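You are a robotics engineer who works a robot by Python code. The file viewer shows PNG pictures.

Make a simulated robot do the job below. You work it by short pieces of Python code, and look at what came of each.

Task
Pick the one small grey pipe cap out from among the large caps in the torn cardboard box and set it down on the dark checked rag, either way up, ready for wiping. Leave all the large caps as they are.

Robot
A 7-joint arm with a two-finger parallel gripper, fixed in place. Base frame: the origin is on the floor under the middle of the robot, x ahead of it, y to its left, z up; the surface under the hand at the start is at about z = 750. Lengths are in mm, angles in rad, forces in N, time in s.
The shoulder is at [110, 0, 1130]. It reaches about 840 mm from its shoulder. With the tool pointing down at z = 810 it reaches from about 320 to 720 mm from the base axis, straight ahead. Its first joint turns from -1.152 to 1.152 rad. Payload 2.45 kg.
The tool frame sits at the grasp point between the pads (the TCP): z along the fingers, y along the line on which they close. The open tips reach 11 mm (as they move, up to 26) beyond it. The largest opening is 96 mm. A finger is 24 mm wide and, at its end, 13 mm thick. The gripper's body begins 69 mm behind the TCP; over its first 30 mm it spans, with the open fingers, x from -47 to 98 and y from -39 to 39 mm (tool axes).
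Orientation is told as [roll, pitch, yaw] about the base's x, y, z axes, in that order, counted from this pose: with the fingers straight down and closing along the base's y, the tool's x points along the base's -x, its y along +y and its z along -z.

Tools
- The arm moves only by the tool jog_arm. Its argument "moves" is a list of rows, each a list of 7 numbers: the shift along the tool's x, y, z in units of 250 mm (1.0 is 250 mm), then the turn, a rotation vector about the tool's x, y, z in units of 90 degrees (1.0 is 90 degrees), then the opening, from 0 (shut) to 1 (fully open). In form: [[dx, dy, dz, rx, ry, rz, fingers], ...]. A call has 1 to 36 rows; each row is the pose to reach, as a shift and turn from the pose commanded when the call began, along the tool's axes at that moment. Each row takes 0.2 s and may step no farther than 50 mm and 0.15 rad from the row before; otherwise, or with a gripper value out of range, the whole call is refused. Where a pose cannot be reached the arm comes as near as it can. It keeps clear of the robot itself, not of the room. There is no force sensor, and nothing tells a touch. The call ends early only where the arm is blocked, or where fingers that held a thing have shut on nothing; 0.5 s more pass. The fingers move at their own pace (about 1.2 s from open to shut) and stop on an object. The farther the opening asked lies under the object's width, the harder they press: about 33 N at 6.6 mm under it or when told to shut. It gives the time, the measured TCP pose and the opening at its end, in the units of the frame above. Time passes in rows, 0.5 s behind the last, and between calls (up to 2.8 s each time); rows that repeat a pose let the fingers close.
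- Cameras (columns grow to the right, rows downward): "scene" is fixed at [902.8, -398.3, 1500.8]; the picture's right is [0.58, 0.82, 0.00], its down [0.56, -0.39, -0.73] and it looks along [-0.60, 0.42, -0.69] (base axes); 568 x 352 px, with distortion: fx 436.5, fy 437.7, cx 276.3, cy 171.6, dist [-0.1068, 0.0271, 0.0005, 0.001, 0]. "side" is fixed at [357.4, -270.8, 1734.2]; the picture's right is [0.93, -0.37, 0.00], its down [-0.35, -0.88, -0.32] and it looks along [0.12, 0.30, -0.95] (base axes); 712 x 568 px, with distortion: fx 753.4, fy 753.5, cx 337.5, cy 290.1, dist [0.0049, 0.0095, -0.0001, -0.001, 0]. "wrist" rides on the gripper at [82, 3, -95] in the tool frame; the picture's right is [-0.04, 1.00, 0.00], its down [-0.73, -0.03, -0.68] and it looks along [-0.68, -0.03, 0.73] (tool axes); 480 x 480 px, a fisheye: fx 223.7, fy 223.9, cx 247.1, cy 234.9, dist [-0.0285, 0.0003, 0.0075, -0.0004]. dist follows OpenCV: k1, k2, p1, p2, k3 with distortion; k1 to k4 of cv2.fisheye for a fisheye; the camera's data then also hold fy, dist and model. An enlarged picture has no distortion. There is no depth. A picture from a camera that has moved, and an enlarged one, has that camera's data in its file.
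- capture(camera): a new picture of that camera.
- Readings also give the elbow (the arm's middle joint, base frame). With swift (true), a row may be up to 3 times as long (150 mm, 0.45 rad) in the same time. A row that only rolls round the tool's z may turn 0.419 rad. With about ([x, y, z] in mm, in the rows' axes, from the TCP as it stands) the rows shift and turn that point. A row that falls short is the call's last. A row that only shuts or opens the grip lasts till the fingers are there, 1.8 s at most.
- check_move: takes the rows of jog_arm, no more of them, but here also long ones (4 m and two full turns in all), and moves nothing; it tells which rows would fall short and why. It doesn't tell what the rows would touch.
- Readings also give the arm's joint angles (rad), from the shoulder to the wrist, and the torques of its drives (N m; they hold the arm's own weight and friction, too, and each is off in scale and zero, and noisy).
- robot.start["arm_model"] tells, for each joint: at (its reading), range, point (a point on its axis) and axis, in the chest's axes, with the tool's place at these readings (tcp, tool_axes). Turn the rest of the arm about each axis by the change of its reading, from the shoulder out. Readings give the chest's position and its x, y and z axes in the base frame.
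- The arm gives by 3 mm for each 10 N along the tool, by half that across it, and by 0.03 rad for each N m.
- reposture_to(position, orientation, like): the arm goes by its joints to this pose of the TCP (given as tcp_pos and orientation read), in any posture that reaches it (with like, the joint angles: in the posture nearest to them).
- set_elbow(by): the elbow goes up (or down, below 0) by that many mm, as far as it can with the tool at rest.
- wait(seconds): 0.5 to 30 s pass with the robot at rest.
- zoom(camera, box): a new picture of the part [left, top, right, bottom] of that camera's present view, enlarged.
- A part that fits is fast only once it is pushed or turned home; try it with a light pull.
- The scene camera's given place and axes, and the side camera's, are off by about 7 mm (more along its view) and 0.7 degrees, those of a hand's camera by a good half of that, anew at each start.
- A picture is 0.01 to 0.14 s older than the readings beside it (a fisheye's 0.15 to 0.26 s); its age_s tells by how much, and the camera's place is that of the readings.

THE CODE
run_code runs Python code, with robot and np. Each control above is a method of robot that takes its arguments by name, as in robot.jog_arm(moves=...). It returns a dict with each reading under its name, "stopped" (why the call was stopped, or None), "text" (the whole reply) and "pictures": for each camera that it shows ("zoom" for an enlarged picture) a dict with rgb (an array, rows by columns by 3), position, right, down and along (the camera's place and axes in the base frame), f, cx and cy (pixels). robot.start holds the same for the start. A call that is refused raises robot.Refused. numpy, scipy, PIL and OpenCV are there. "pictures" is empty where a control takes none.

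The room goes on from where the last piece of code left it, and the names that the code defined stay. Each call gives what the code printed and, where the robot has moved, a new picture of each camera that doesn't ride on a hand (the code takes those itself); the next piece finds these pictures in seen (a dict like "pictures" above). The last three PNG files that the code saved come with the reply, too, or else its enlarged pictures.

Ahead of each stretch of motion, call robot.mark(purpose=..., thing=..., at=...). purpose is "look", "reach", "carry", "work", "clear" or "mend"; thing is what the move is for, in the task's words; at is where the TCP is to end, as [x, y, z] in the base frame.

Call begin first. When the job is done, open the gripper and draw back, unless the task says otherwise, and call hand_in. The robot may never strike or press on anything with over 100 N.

Request:
begin()

```text
The code runs in /workdir/runs/start0.
t: 0.0
tcp_pos: [343.1, -174.6, 1177.5]
orientation: [-0.001, 0.0, -0.001]
gripper_width: 96.1
joint angles: [0.611, -0.094, -0.031, 1.958, -0.003, 1.278, -0.642]
joint torques: [-0.1, -5.53, 0.07, -5.02, -0.01, 0.06, 0.0]
elbow: [109.0, -0.7, 1454.2]
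chest position: [110.0, 0.2, 1130.5]
chest axes: [[1.0, 0.0004, 0.0], [-0.0004, 1.0, 0.0], [0.0, 0.0, 1.0]]
at 0 s; pictures: scene, side
```

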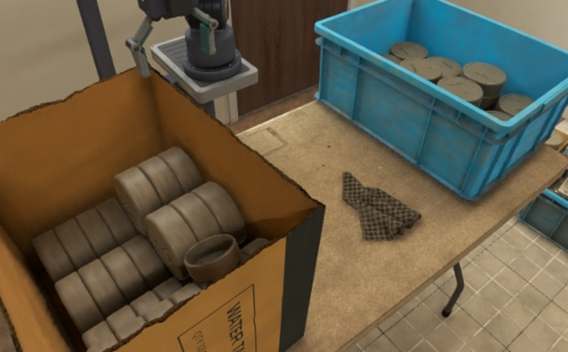

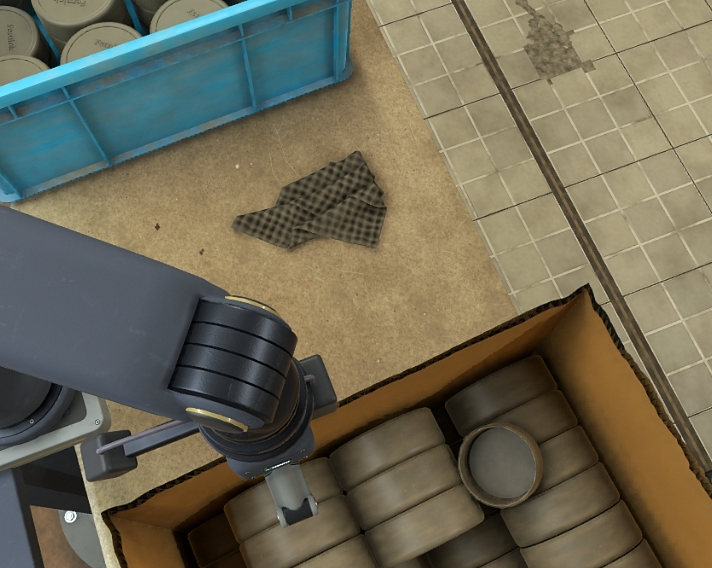

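```python
from PIL import Image
print(robot.start.keys())
print(robot.start['arm_model'])
def save(p,name,scale=1):
    im=Image.fromarray(np.asarray(p['rgb']).astype('uint8'))
    if scale!=1: im=im.resize((int(im.width*scale),int(im.height*scale)),Image.LANCZOS)
    im.save(name)
z1=robot.zoom(camera='side',box=[430,395,570,535])['pictures']['zoom']
z2=robot.zoom(camera='scene',box=[160,210,270,310])['pictures']['zoom']
w0=robot.capture(camera='wrist')['pictures']['wrist']
for p in (z1,z2,w0): print({k:(v if k!='rgb' else v.shape) for k,v in p.items()})
save(z1,'a.png');save(z2,'b.png');save(w0,'c.png',2)
```

```text
dict_keys(['stopped', 'text', 't', 'tcp_pos', 'orientation', 'gripper_width', 'joint angles', 'joint torques', 'elbow', 'chest position', 'chest axes', 'pictures', 'arm_model'])
{'at': [0.61104, -0.09372, -0.03107, 1.95774, -0.00314, 1.27758, -0.64141], 'range': [[-1.11701, 1.11701], [-1.46608, 2.05949], [-2.56563, 2.56563], [0.03491, 2.56563], [-2.86234, 2.86234], [-2.00713, 2.00713], [-3.00197, 3.00197]], 'point': [[0.0, 0.0, -116.0], [0.0, 0.0, 0.0], [-7.4, 5.2, 96.3], [-2.6, 0.7, 323.6], [76.9, -58.6, 322.7], [232.2, -174.5, 264.2], [232.2, -174.5, 199.2]], 'axis': [[0.0, 0.0, -1.0], [0.5737, 0.8191, 0.0], [-0.0767, 0.0537, 0.9956], [0.5987, 0.801, 0.0029], [0.7673, -0.5725, -0.2891], [0.598, 0.8015, -0.0001], [0.0, -0.0001, -1.0]], 'slides': [False, False, False, False, False, False, False], 'tcp': [232.2, -174.5, 47.6], 'tool_axes': [[-1.0, -0.0005, 0.0], [-0.0005, 1.0, -0.0001], [0.0, -0.0001, -1.0]]}
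{'position': array([ 357.4, -270.8, 1734.2]), 'right': array([ 0.9297, -0.3684,  0.    ]), 'down': array([-0.3491, -0.881 , -0.3193]), 'along': array([ 0.1176,  0.2969, -0.9476]), 'f': 3074.7, 'cx': -307.5, 'cy': -428.0, 'age_s': 0.094, 'rgb': (571, 712, 3)}
{'position': array([ 902.8, -398.3, 1500.8]), 'right': array([0.5757, 0.8176, 0.    ]), 'down': array([ 0.5607, -0.3948, -0.7278]), 'along': array([-0.5951,  0.419 , -0.6858]), 'f': 1499.9, 'cx': 498.4, 'cy': -131.9, 'age_s': 0.08, 'rgb': (351, 568, 3)}
{'position': array([ 260.3, -170.5, 1273. ]), 'right': array([3.920e-02, 9.992e-01, 1.000e-04]), 'down': array([ 0.7338, -0.0288,  0.6787]), 'along': array([ 0.6782, -0.0265, -0.7344]), 'f': 223.7, 'cx': 247.1, 'cy': 234.9, 'fy': 223.9, 'dist': array([-0.0285,  0.0003,  0.0075, -0.0004]), 'model': 'fisheye', 'age_s': 0.169, 'rgb': (480, 480, 3)}
at 0 s; pictures: a.png, b.png, c.png
```

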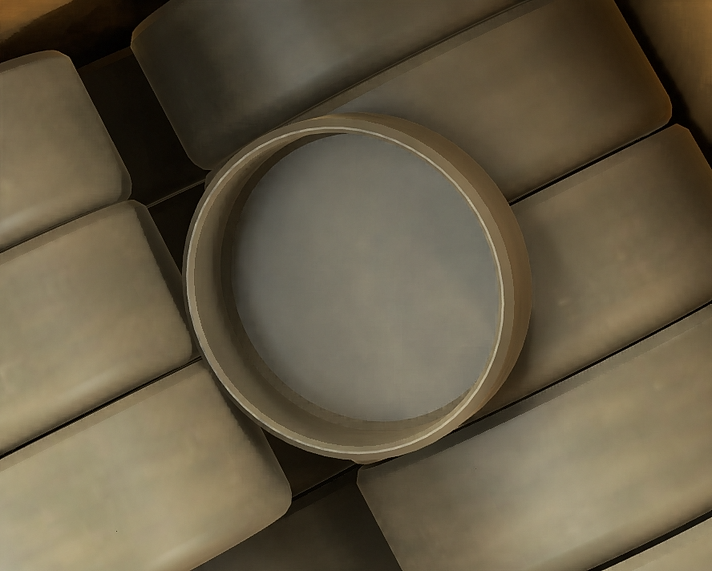

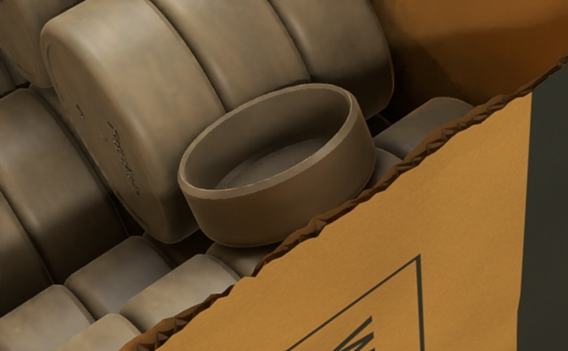

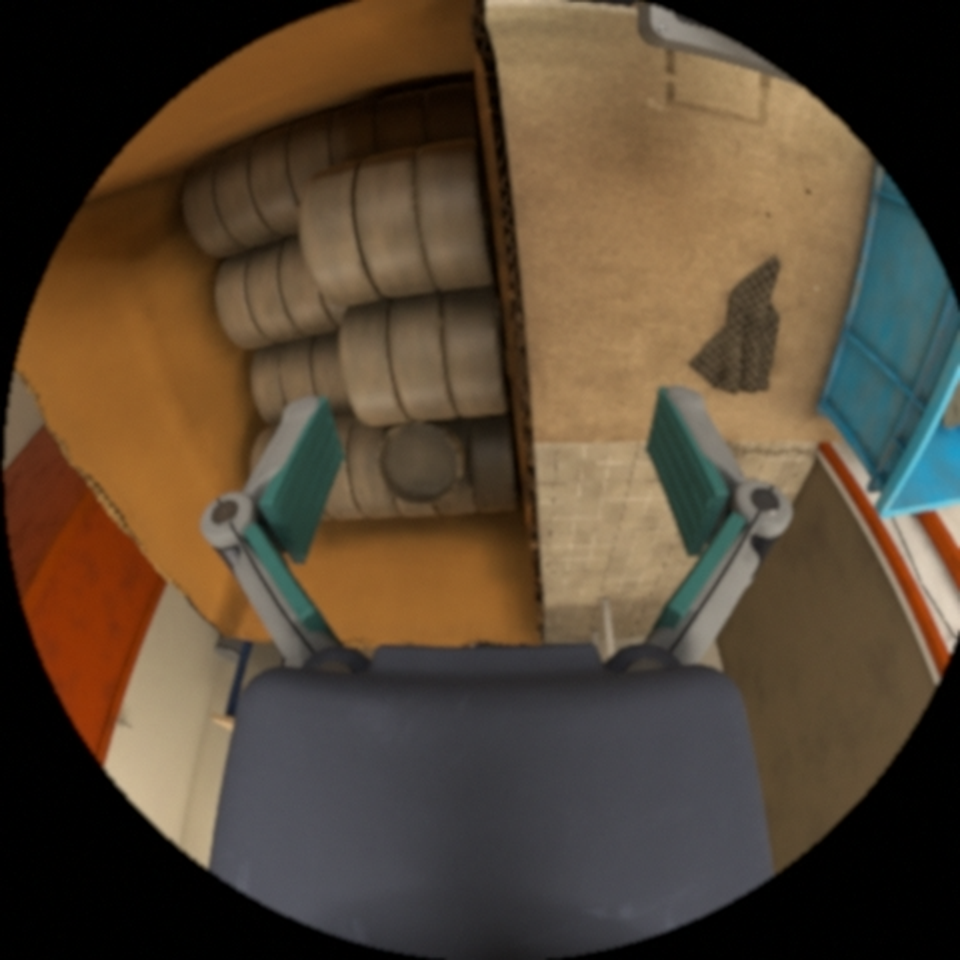

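```python
import cv2
from scipy.optimize import least_squares
from scipy.spatial.transform import Rotation as Rot
def ray(p,u,v):
    if p.get('model')=='fisheye':
        K=np.array([[p['f'],0,p['cx']],[0,p['fy'],p['cy']],[0,0,1]])
        x,y=cv2.fisheye.undistortPoints(np.array([[[u,v]]],float),K,np.array(p['dist'],float))[0,0]
    elif 'dist' in p:
        K=np.array([[p['f'],0,p['cx']],[0,p['fy'],p['cy']],[0,0,1]])
        x,y=cv2.undistortPoints(np.array([[[u,v]]],float),K,np.array(p['dist'],float))[0,0]
    else:
        x=(u-p['cx'])/p['f'];y=(v-p['cy'])/p['f']
    d=x*p['right']+y*p['down']+p['along']
    return np.array(p['position'],float),d/np.linalg.norm(d)
def proj(p,P):
    P=np.atleast_2d(P)-p['position']
    c=np.stack([P@p['right'],P@p['down'],P@p['along']],1)
    if 'dist' in p:
        K=np.array([[p['f'],0,p['cx']],[0,p['fy'],p['cy']],[0,0,1]])
        if p.get('model')=='fisheye':
            return cv2.fisheye.projectPoints(c[None],np.zeros(3),np.zeros(3),K,np.array(p['dist'],float))[0][0]
        return cv2.projectPoints(c,np.zeros(3),np.zeros(3),K,np.array(p['dist'],float))[0][:,0]
    return np.stack([p['f']*c[:,0]/c[:,2]+p['cx'],p['f']*c[:,1]/c[:,2]+p['cy']],1)
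def tri(*rs):
    A=np.zeros((3,3));b=np.zeros(3)
    for o,d in rs:
        M=np.eye(3)-np.outer(d,d);A+=M;b+=M@o
    X=np.linalg.solve(A,b)
    return X,[round(float(np.linalg.norm(np.cross(X-o,d))),1) for o,d in rs]
def onz(p,u,v,z):
    o,d=ray(p,u,v);return o+d*(z-o[2])/d[2]
S0=robot.start['pictures']
print(tri(ray(z1,347,288),ray(z2,270,140)))
z3=robot.zoom(camera='scene',box=[175,225,250,290])['pictures']['zoom']
z4=robot.zoom(camera='wrist',box=[170,190,250,270])['pictures']['zoom']
for p in (z3,z4): print({k:(v if k!='rgb' else v.shape) for k,v in p.items()})
save(z1,'a.png',2);save(z3,'b.png',2);save(z4,'c.png',2)
```

```text
(array([ 531.25490561, -258.4888464 ,  978.74363767]), [2.6, 2.6])
{'position': array([ 902.8, -398.3, 1500.8]), 'right': array([0.5757, 0.8176, 0.    ]), 'down': array([ 0.5607, -0.3948, -0.7278]), 'along': array([-0.5951,  0.419 , -0.6858]), 'f': 2310.2, 'cx': 625.7, 'cy': -282.7, 'age_s': 0.08, 'rgb': (351, 568, 3)}
{'position': array([ 260.3, -170.5, 1273. ]), 'right': array([3.920e-02, 9.992e-01, 1.000e-04]), 'down': array([ 0.7338, -0.0288,  0.6787]), 'along': array([ 0.6782, -0.0265, -0.7344]), 'f': 1264.9, 'cx': 463.2, 'cy': 270.0, 'age_s': 0.169, 'rgb': (480, 480, 3)}
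at 0 s; pictures: a.png, b.png, c.png
```

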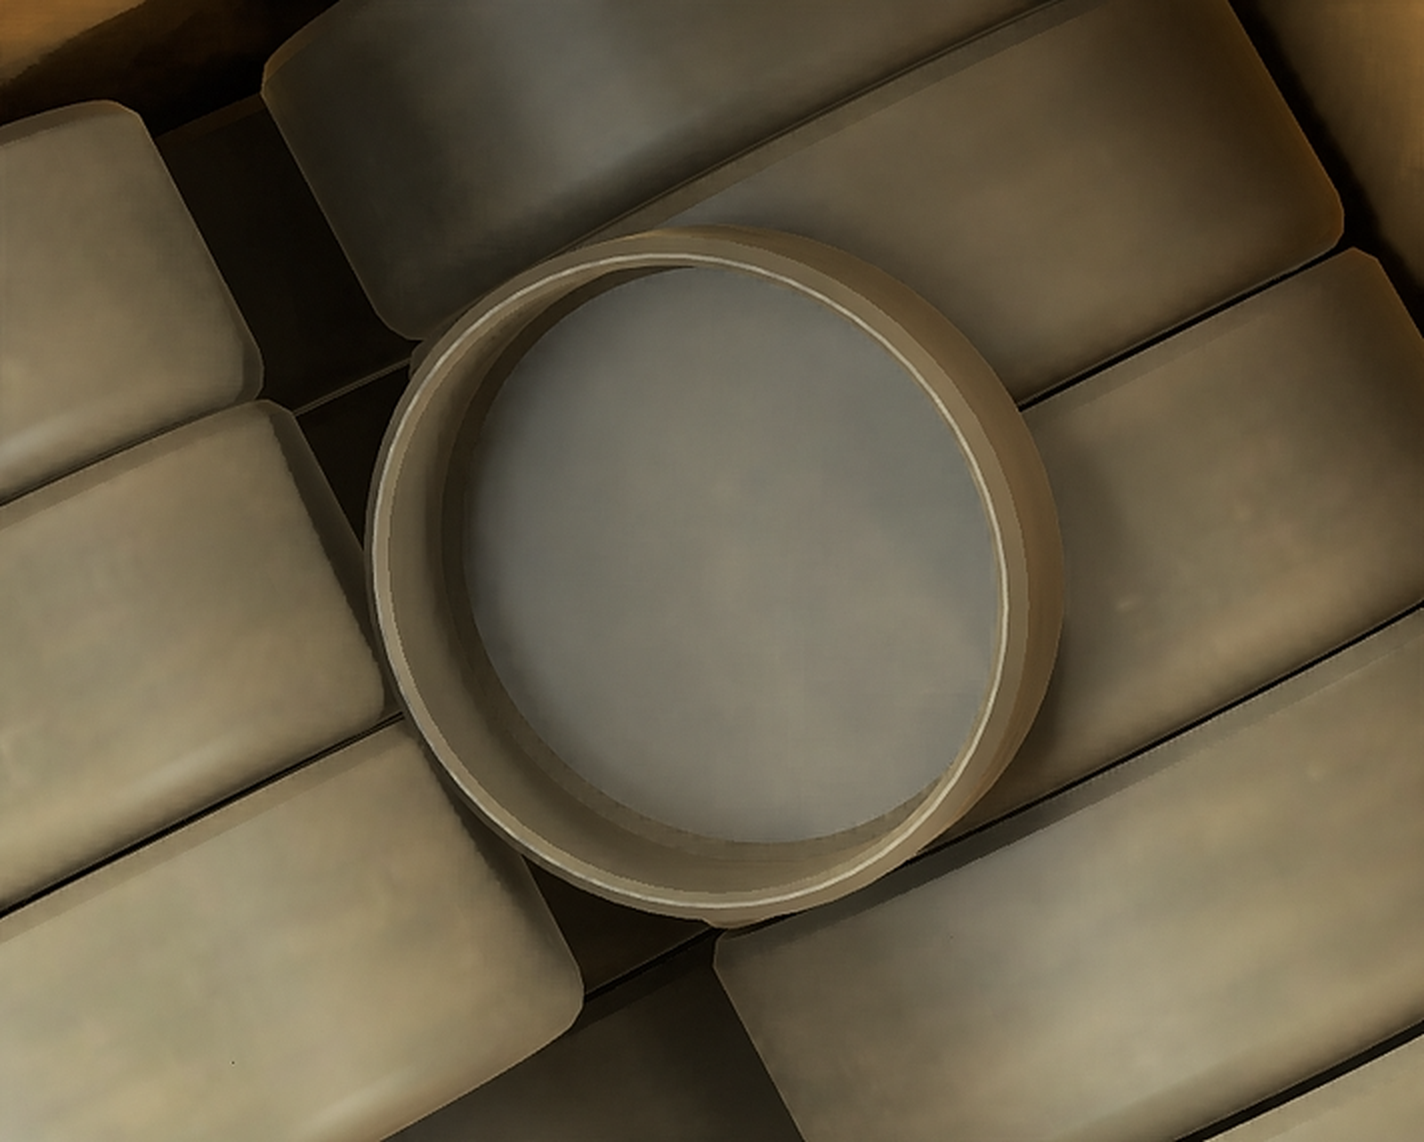

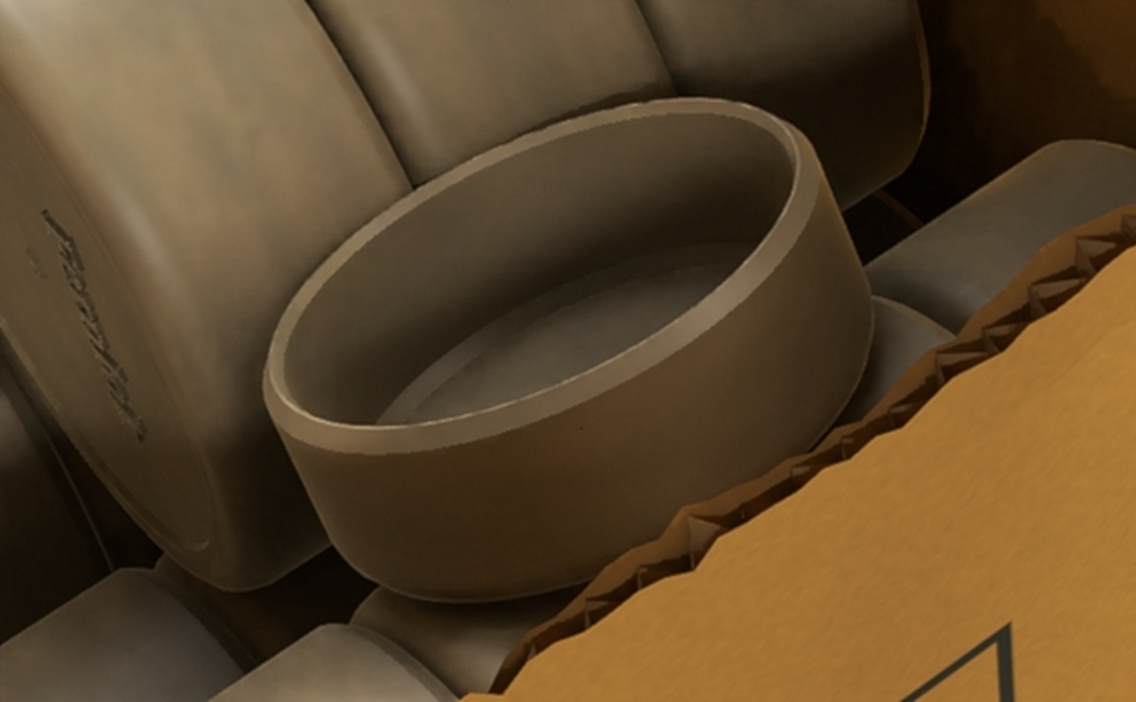

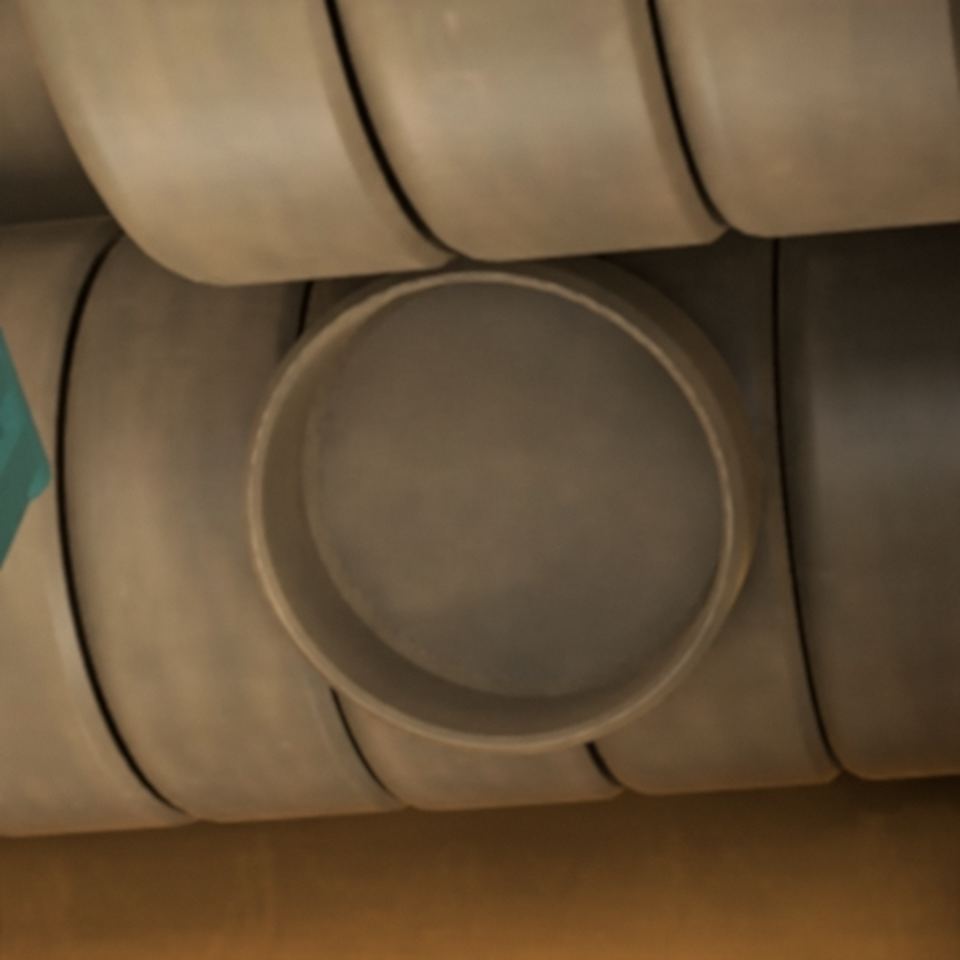

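```python
r1=np.array([(378,570),(392,470),(440,368),(520,292),(600,265),(680,258),(780,279),(860,322),(940,406),(985,500),(1005,600),(990,700),(940,795),(870,866),(790,897),(720,905),(620,886),(530,838),(460,780),(405,680)])/2
r3=np.array([(275,380),(290,325),(340,258),(420,195),(520,144),(620,110),(700,103),(760,115),(797,160),(785,215),(740,270),(680,320),(600,367),(500,407),(400,426),(330,423),(290,405)])/2
r4=np.array([(255,500),(272,410),(325,335),(400,290),(480,275),(560,290),(640,335),(700,410),(729,510),(712,605),(660,680),(590,727),(510,744),(420,729),(340,680),(280,600)])/2
def basis(n):
    n=n/np.linalg.norm(n);a=np.cross([0,1,0],n);a/=np.linalg.norm(a);return a,np.cross(n,a),n
def circ(C,n,r,N=360):
    a,b,n=basis(n);t=np.linspace(0,2*np.pi,N)
    return C+r*(np.outer(np.cos(t),a)+np.outer(np.sin(t),b))
def resid_circle(p,pts,C,n,r):
    q=proj(p,circ(C,n,r,720))
    out=[]
    for u in pts:
        d=np.linalg.norm(q[:-1]-u,axis=1);i=d.argmin();t=q[i+1]-q[i];t/=np.linalg.norm(t)
        e=u-q[i];out.append(e[0]*t[1]-e[1]*t[0])
    return np.array(out)
def fitrim(obs,sig):
    def f(x):
        C=x[:3];n=np.array([x[3],x[4],1]);r=x[5];o=[]
        for k,(p,pts) in enumerate(obs):
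            off=x[6+3*k:9+3*k]
            o+= list(resid_circle(p,pts,C+off,n,r)/1.0)+list(off/sig[k])
        return o
    s=least_squares(f,[531,-258,978,-.3,0,39]+[0]*3*len(obs))
    return s
s=fitrim([(z1,r1),(z3,r3),(z4,r4)],[7,7,3.5])
print(s.x.round(2),np.std(s.fun))
C=s.x[:3];n=np.array([s.x[3],s.x[4],1]);n/=np.linalg.norm(n);print(n,np.degrees(np.arccos(n[2])))
def overlay(p,curves,name,sc=2):
    im=cv2.resize(np.ascontiguousarray(p['rgb']).astype('uint8'),None,fx=sc,fy=sc,interpolation=cv2.INTER_CUBIC)
    cols=[(255,0,0),(0,255,0),(0,200,255),(255,255,0),(255,0,255)]
    for i,c in enumerate(curves):
        q=(proj(p,c)+0.5)*sc-0.5
        cv2.polylines(im,[q.round().astype(np.int32)],False,cols[i%5],1,cv2.LINE_AA)
    Image.fromarray(im).save(name)
for k,(p,nm) in enumerate([(z1,'a.png'),(z3,'b.png'),(z4,'c.png')]):
    c=C+s.x[6+3*k:9+3*k]
    overlay(p,[circ(c,n,s.x[5]),circ(c-3*n,n,s.x[5]+2),circ(c-30*n,n,s.x[5]+2)],nm)
```

```text
[ 5.3056e+02 -2.5367e+02  9.7187e+02 -5.7000e-01 -6.0000e-02  3.8580e+01
  9.5000e-01 -7.0700e+00 -2.6500e+00 -2.1100e+00 -2.1700e+00  6.1900e+00
  2.9000e-01  2.3100e+00 -8.8000e-01] 0.8177681566431795
[-0.49274468 -0.04794261  0.86885222] 29.67446673698799
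at 0 s; pictures: a.png, b.png, c.png
```

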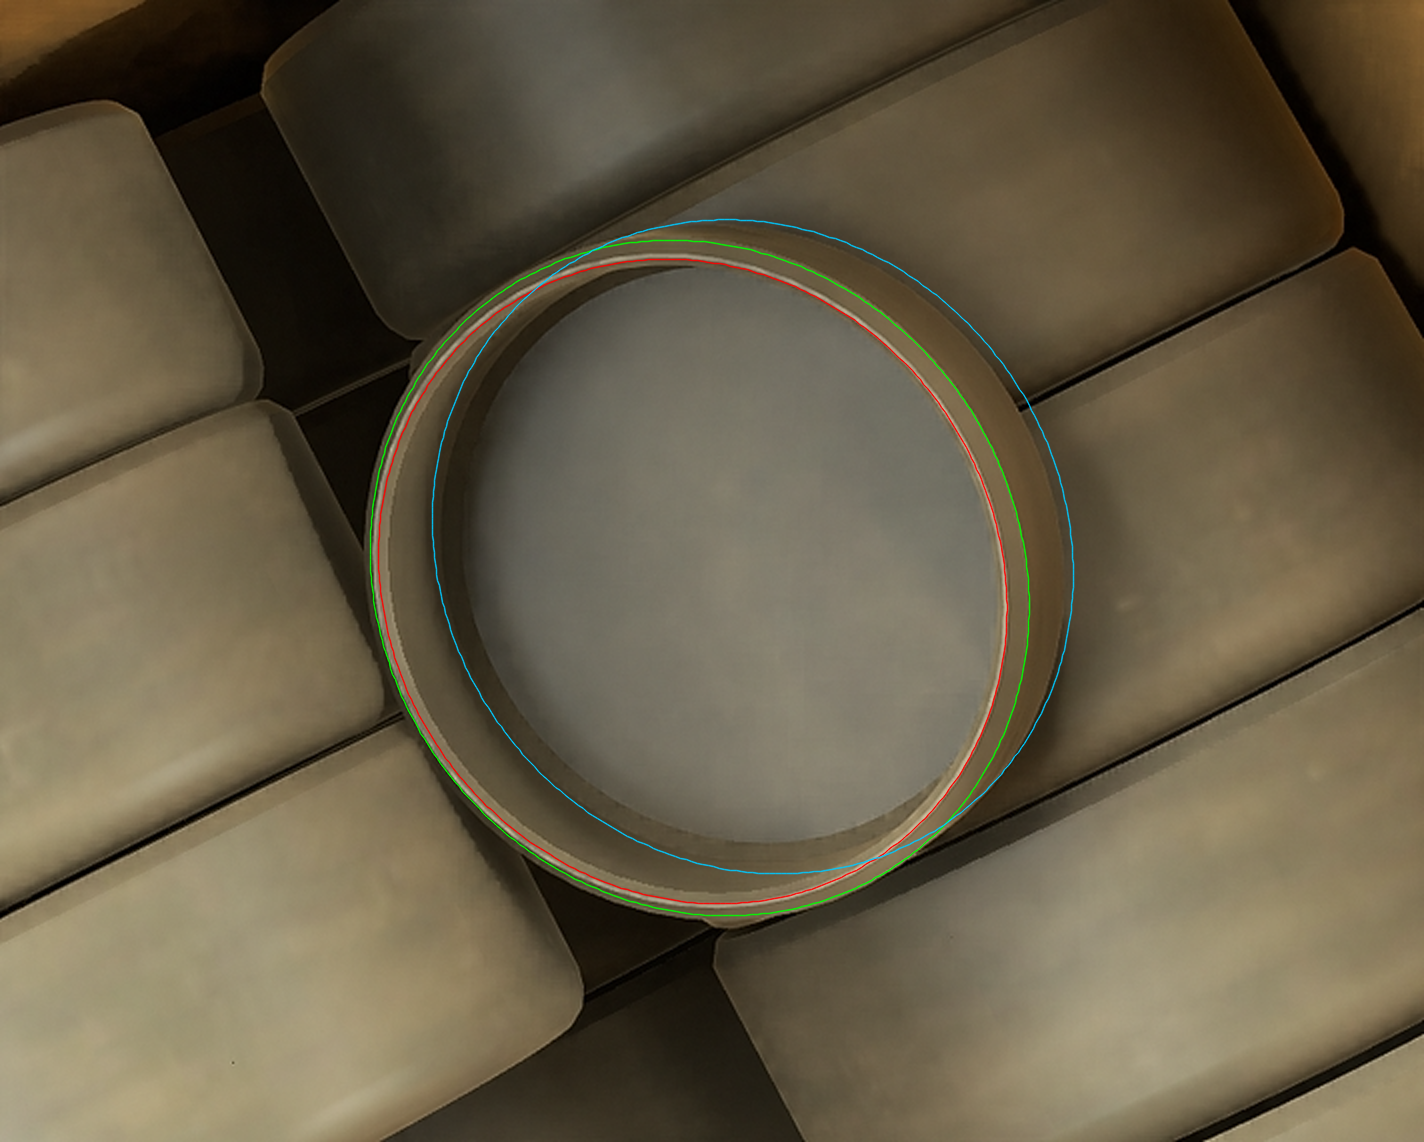

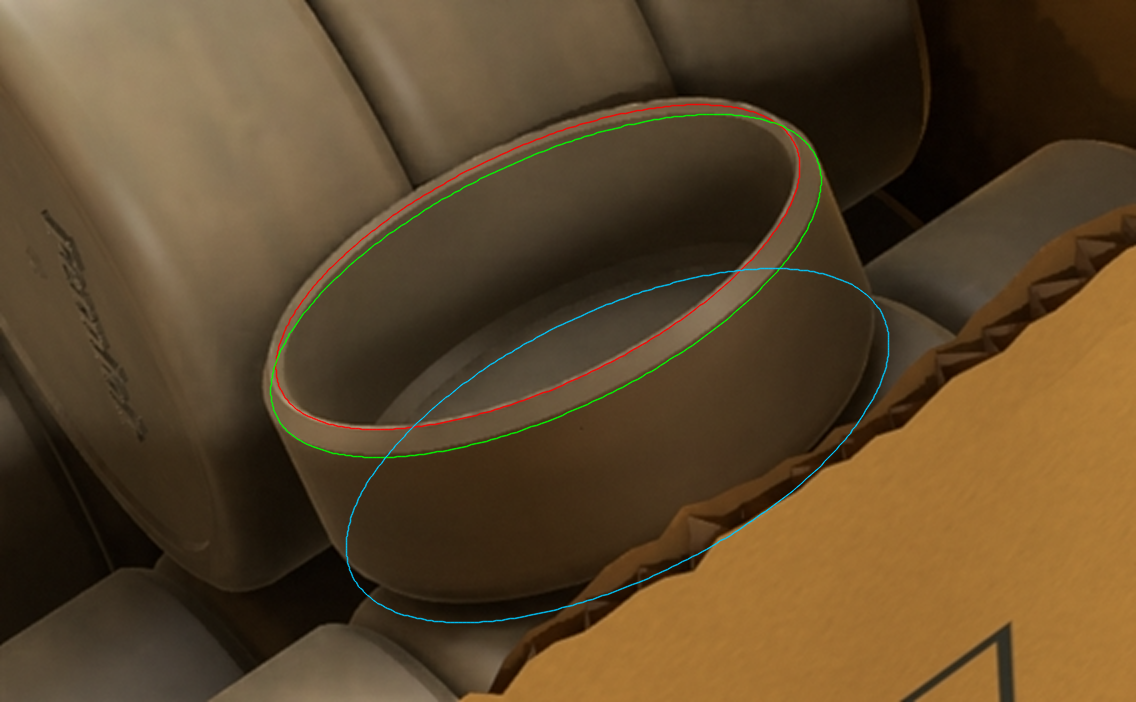

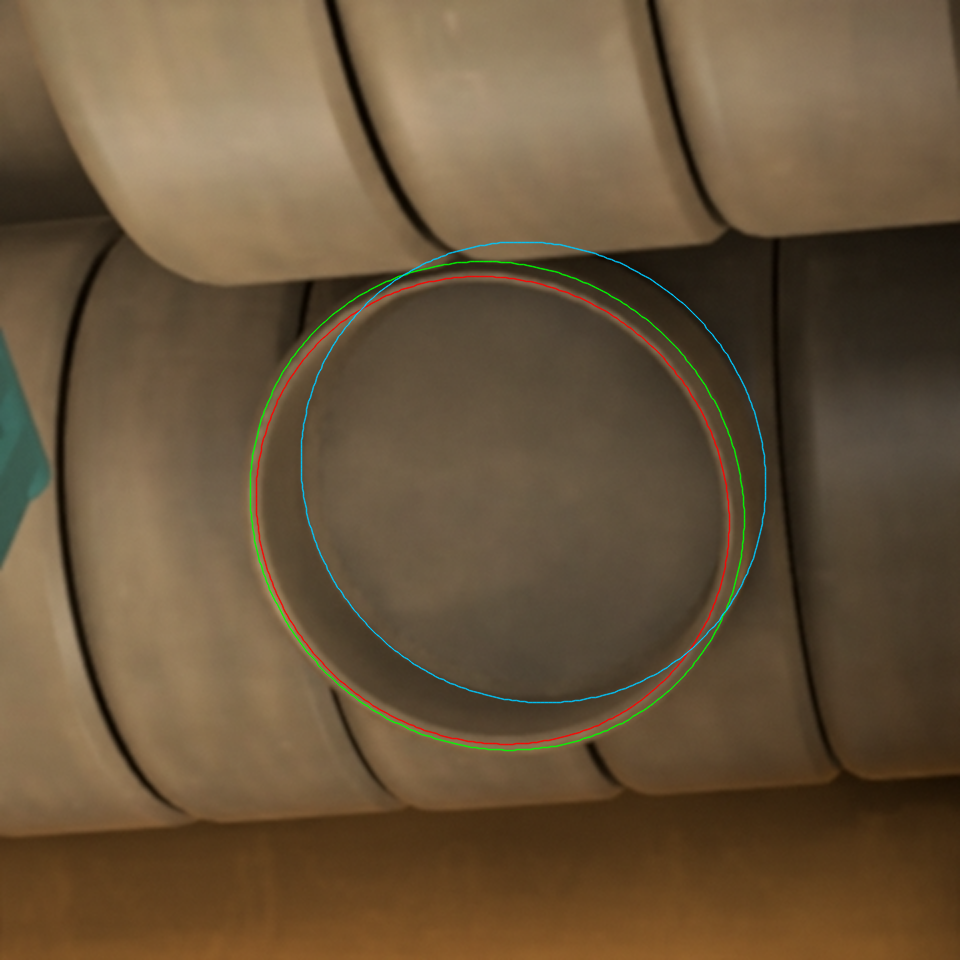

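```python
z5=robot.zoom(camera='side',box=[300,270,712,568])['pictures']['zoom']
z6=robot.zoom(camera='scene',box=[90,120,340,310])['pictures']['zoom']
z7=robot.zoom(camera='wrist',box=[130,120,300,330])['pictures']['zoom']
save(z5,'a.png',2);save(z6,'b.png',2.5);save(z7,'c.png',2)
```

```text
at 0 s; pictures: a.png, b.png, c.png
```

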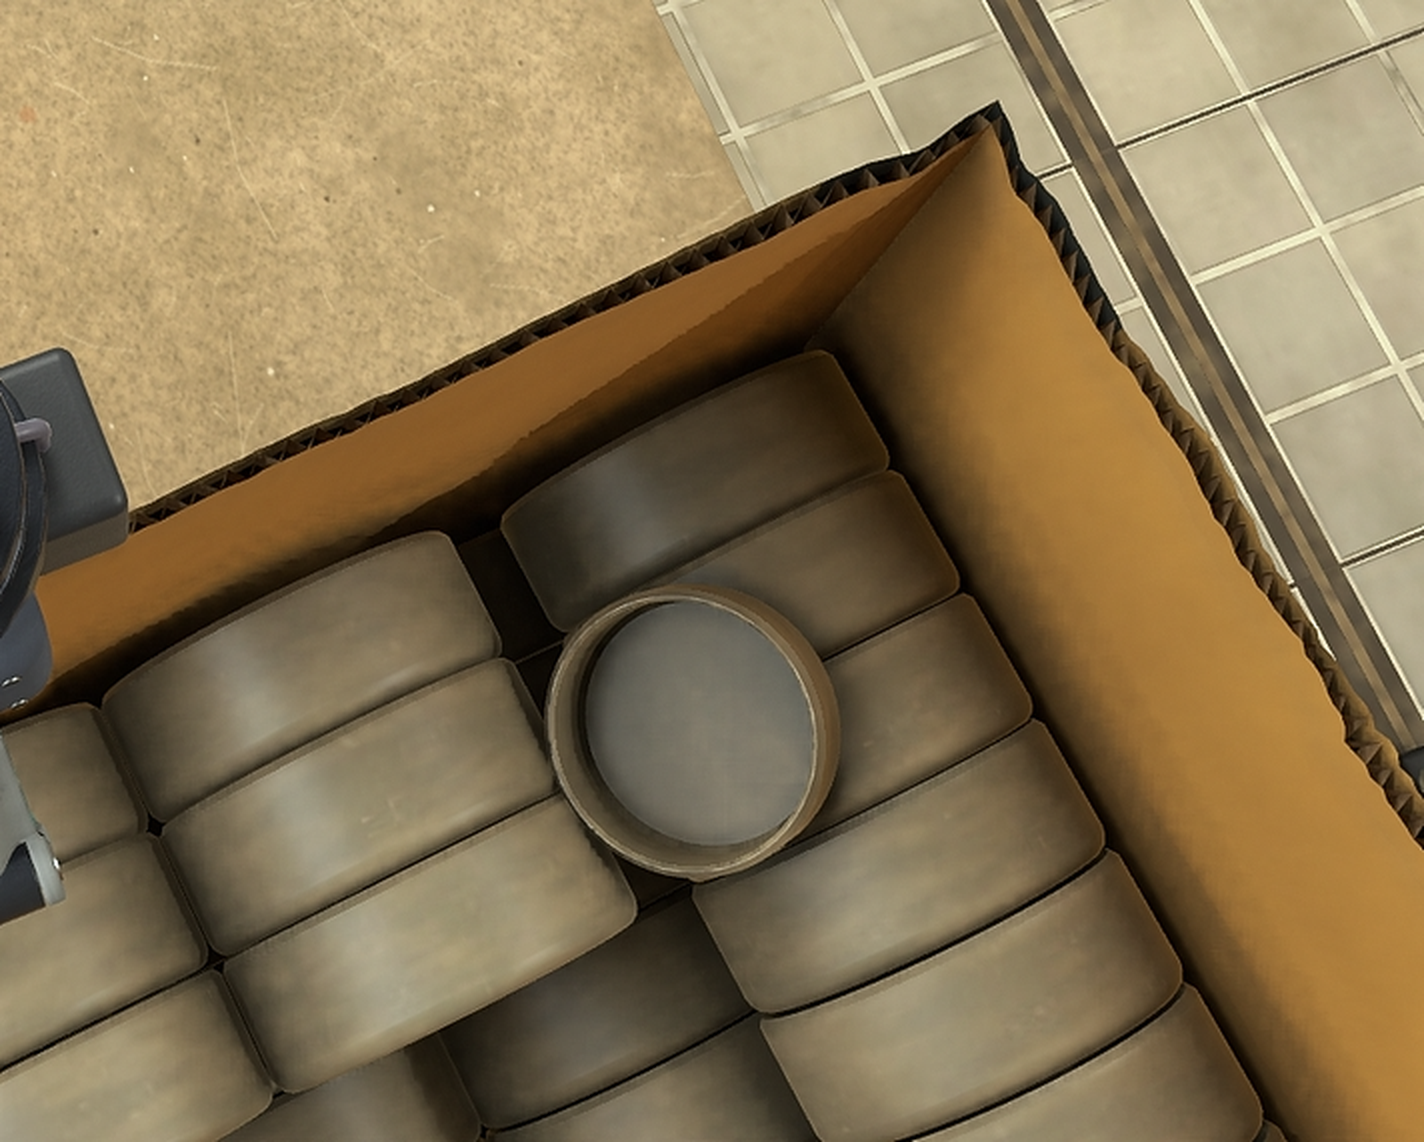

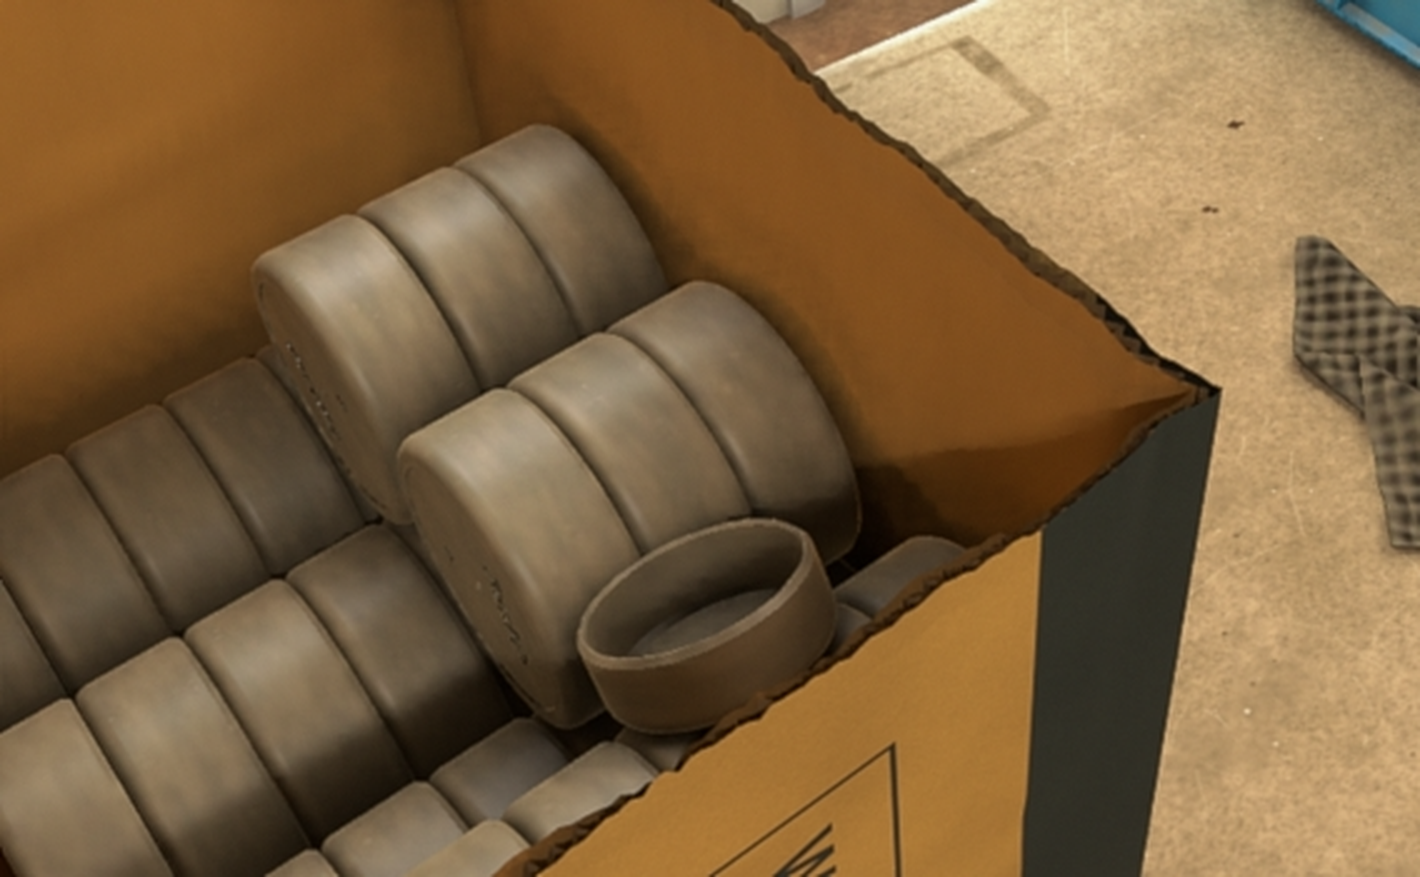

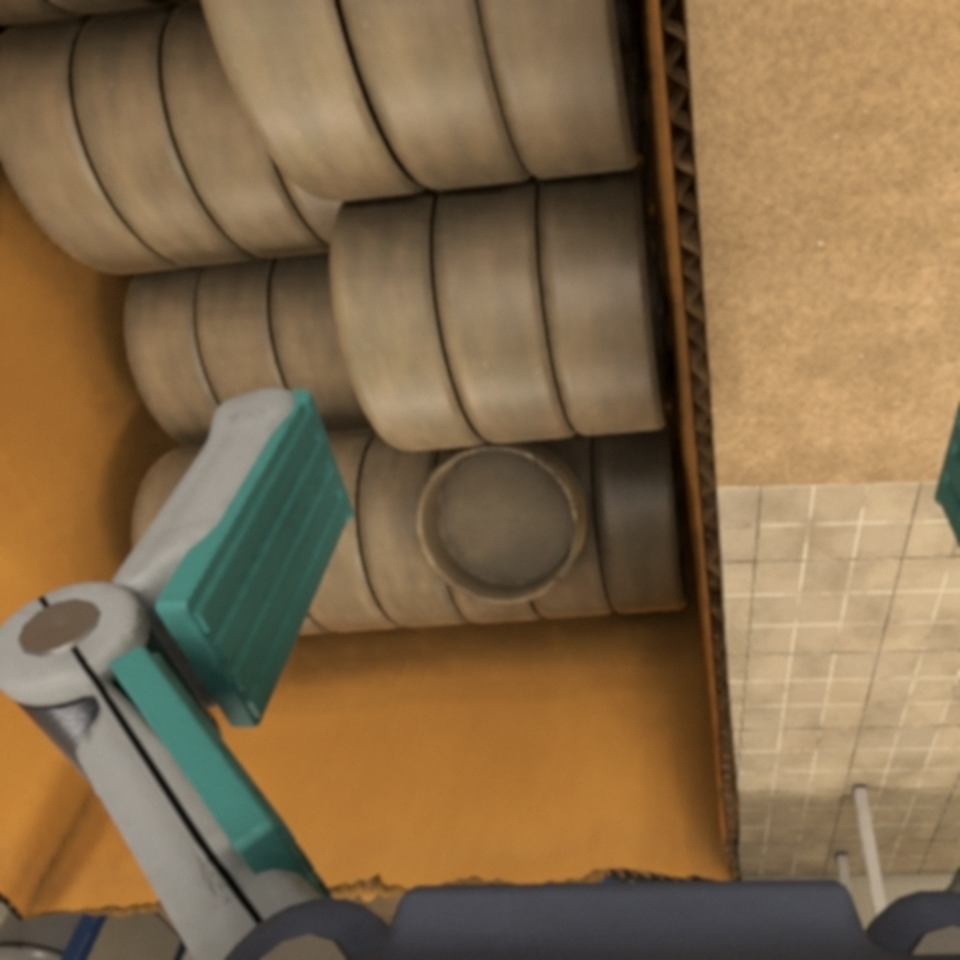

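```python
z8=robot.zoom(camera='side',box=[220,130,400,270])['pictures']['zoom']
z9=robot.zoom(camera='scene',box=[325,160,440,250])['pictures']['zoom']
z10=robot.zoom(camera='wrist',box=[325,120,410,205])['pictures']['zoom']
save(z8,'a.png',2);save(z9,'b.png',2.5);save(z10,'c.png',2)
```

```text
at 0 s; pictures: a.png, b.png, c.png
```

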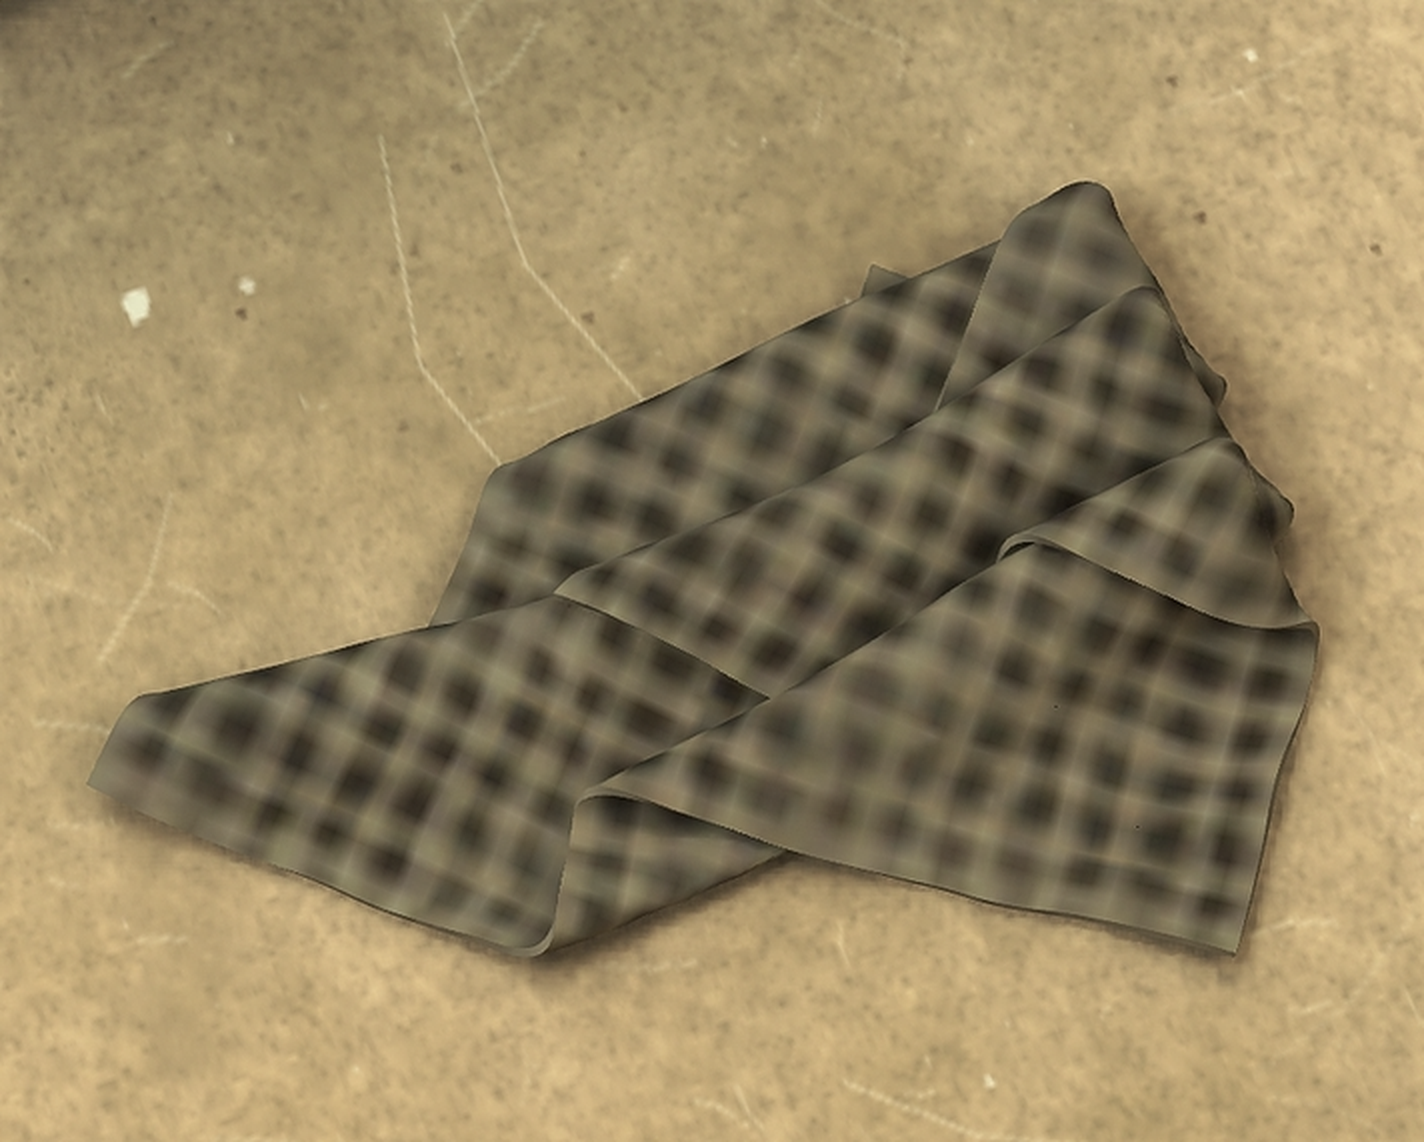

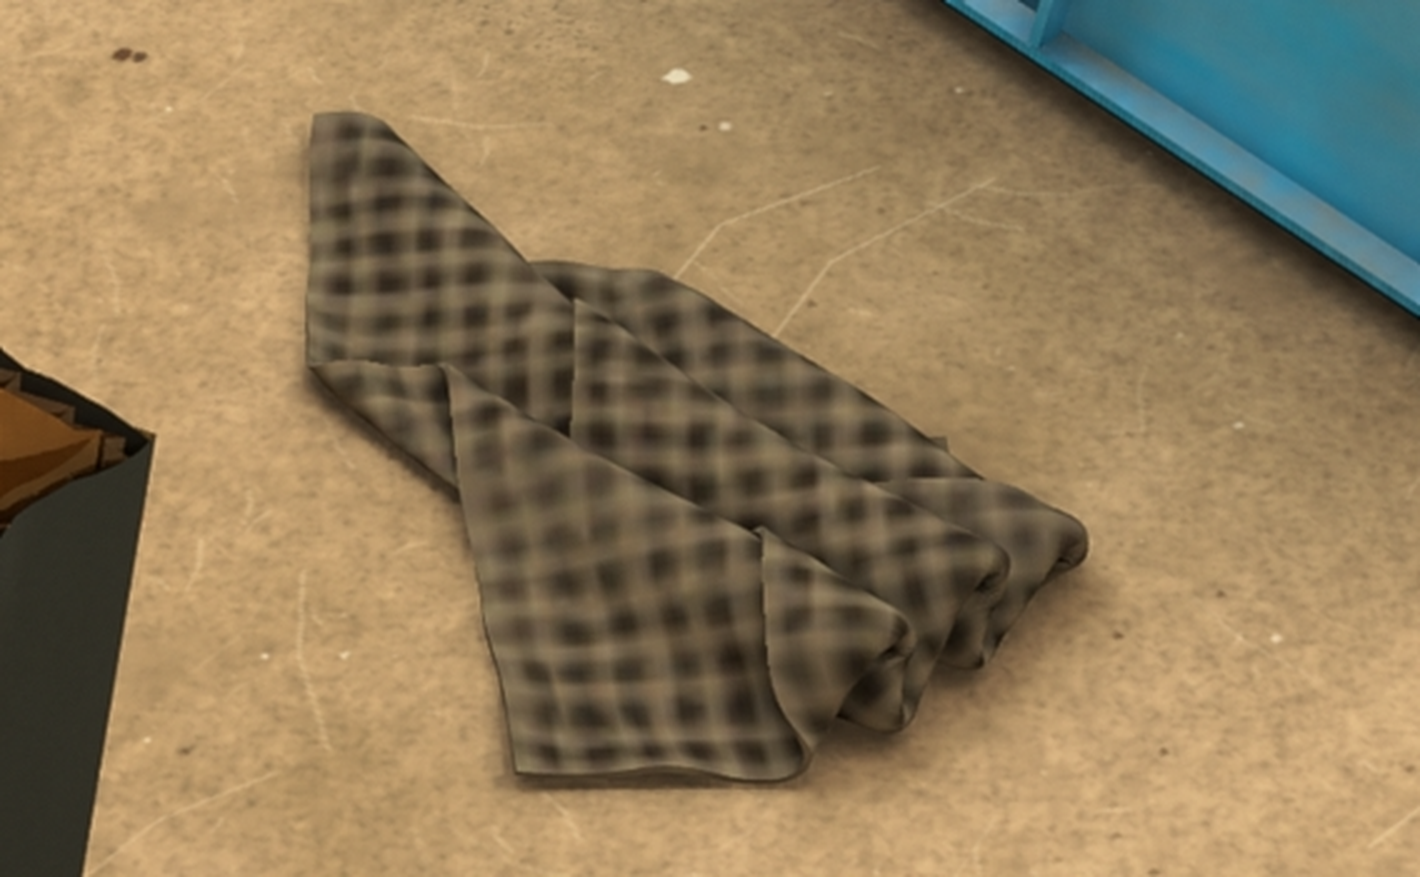

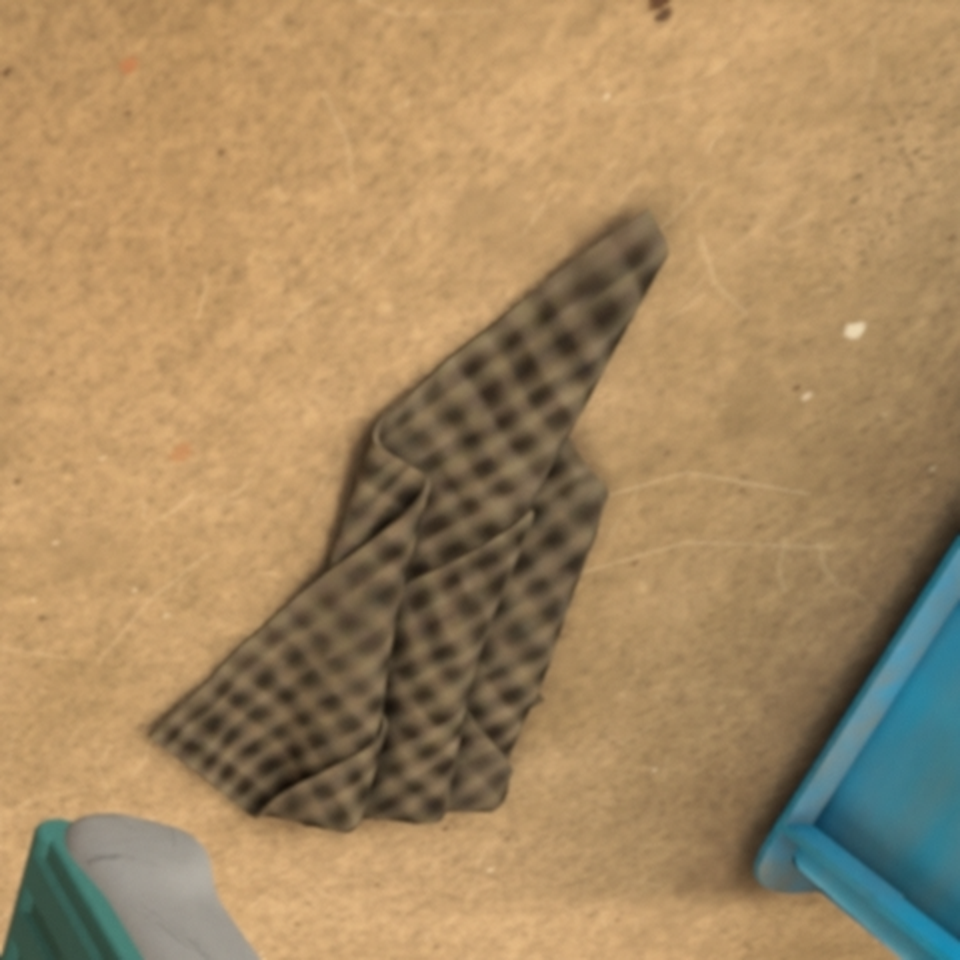

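```python
def px(u,v,sc): return ((u+.5)/sc-.5,(v+.5)/sc-.5)
T=[((136,305),(677,76),(854,330),750),((247,286),(725,126),(807,396),750),((421,368),(720,226),(692,473),750),((526,265),(829,263),(686,543),750),
((1237,953),(517,771),(149,735),None),((88,785),(315,115),(648,212),None),((555,593),(576,299),(531,513),None),((1010,543),(761,529),None,None),
((873,264),(945,437),(543,700),None),((585,797),(447,366),(428,478),None),((1250,55),(1276,638),(490,869),750),((1095,183),(1082,528),(503,805),None),((1150,288),(1003,556),(440,820),None),((1230,440),(908,622),(352,830),None),((535,955),(311,364),(376,432),None),((1317,627),(800,773),(256,814),None)]
pts=[]
for a,b,c,z in T:
    o=[(0,z8,px(*a,2)),(1,z9,px(*b,2.5))]
    if c: o.append((2,z10,px(*c,2)))
    pts.append((o,z))
pts.append(([(0,z5,px(997,101,2)),(1,z6,px(1221,389,2.5))],None))
def adj(p,e):
    # e: camera-frame correction (3 shift, 3 rot)
    M=np.stack([p['right'],p['down'],p['along']],1)
    q=dict(p);q['position']=p['position']+M@e[:3]
    M2=M@Rot.from_rotvec(e[3:]).as_matrix()
    q['right'],q['down'],q['along']=M2.T
    return q
rims=[(0,z1,r1-.25),(1,z3,r3-.25),(2,z4,r4-.25)]
sig=np.array([[4,4,7,.007,.007,.007],[4,4,7,.007,.007,.007],[2.3,2.3,4,.004,.004,.004]])
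def BA(pts,rims):
    X0=[tri(*[ray(p,*u) for k,p,u in o])[0] for o,z in pts]
    def f(x):
        E=x[:18].reshape(3,6)*sig;out=list(x[:18])
        C=x[18:21];n=np.array([x[21],x[22],1]);r=x[23]
        for k,p,u in rims: out+=list(resid_circle(adj(p,E[k]),u,C,n,r)/1.5)
        for i,(o,z) in enumerate(pts):
            X=x[24+3*i:27+3*i]
            for k,p,u in o: out+=list((proj(adj(p,E[k]),X)[0]-u)/1.5)
            if z: out.append((X[2]-z)/6)
        return out
    s=least_squares(f,np.r_[np.zeros(18),531,-254,972,-.57,-.06,38.6,np.ravel(X0)],loss='soft_l1')
    return s
s=BA(pts,rims);E=s.x[:18].reshape(3,6)*sig
np.set_printoptions(suppress=True,precision=3)
print(E,s.x[18:24],s.x[24:].reshape(-1,3).round(1),np.std(s.fun))
C=s.x[18:21];n=np.array([s.x[21],s.x[22],1]);n/=np.linalg.norm(n)
cov=np.linalg.inv(s.jac.T@s.jac);print(np.sqrt(np.diag(cov))[18:24])
# large cap: seam between cap 2 and cap 3 of the upper row next to the small cap
sa=np.array([(228,958),(300,910),(400,858),(500,815),(555,795)])/2
sb=np.array([(510,388),(545,410),(580,452),(615,505),(638,550)])/2.5
sc=np.array([(435,200),(432,260),(438,330),(455,395),(480,440)])/2
def f(x):
    return np.concatenate([resid_circle(adj(p,E[k]),u,x[:3],np.array([x[3],1,1e-3]),x[4]) for k,p,u in [(0,z5,sa),(1,z6,sb),(2,z7,sc)]])
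sl=least_squares(f,[430,-265,940,-.07,60]);print(sl.x,np.std(sl.fun))
for u in [(130,520),(500,350),(800,205),(997,101),(1130,350),(1280,590),(1420,820)]:
    print(u,onz(adj(z5,E[0]),*px(*u,2),1050))
```

```text
[[ 0.924 -1.346 -3.045  0.008 -0.008 -0.006]
 [-0.494  1.856  2.005 -0.005  0.01   0.007]
 [ 0.073 -0.566 -0.371 -0.001 -0.001 -0.002]] [ 530.842 -251.857  970.612   -0.571   -0.049   38.653] [[ 408.2  282.5  750.7]
 [ 428.7  278.9  750.6]
 [ 453.2  251.5  750.5]
 [ 478.6  264.2  750.7]
 [ 549.2   87.   754. ]
 [ 369.   190.1  758.1]
 [ 459.3  191.9  765.2]
 [ 538.5  170.3  768.9]
 [ 537.9  238.   756. ]
 [ 451.3  157.5  754.7]
 [ 621.3  256.8  750.3]
 [ 580.1  234.3  765.5]
 [ 579.4  205.3  775.1]
 [ 581.1  170.5  777.7]
 [ 432.6  130.8  757. ]
 [ 586.8  140.7  753.7]
 [ 647.  -138.6 1098.9]] 0.5375436289500827
[3.011 2.564 2.469 0.01  0.008 0.266]
[ 445.478 -256.457  913.78    -0.063   61.593] 1.4932585275416879
(130, 520) [ 400.531 -150.683 1050.   ]
(500, 350) [ 510.733 -143.754 1050.   ]
(800, 205) [ 604.462 -136.053 1050.   ]
(997, 101) [ 669.107 -128.513 1050.   ]
(1130, 350) [ 669.529 -205.451 1050.   ]
(1280, 590) [ 675.234 -277.104 1050.   ]
(1420, 820) [ 679.496 -341.469 1050.   ]
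at 0 s; pictures: none, as the robot has not moved
```

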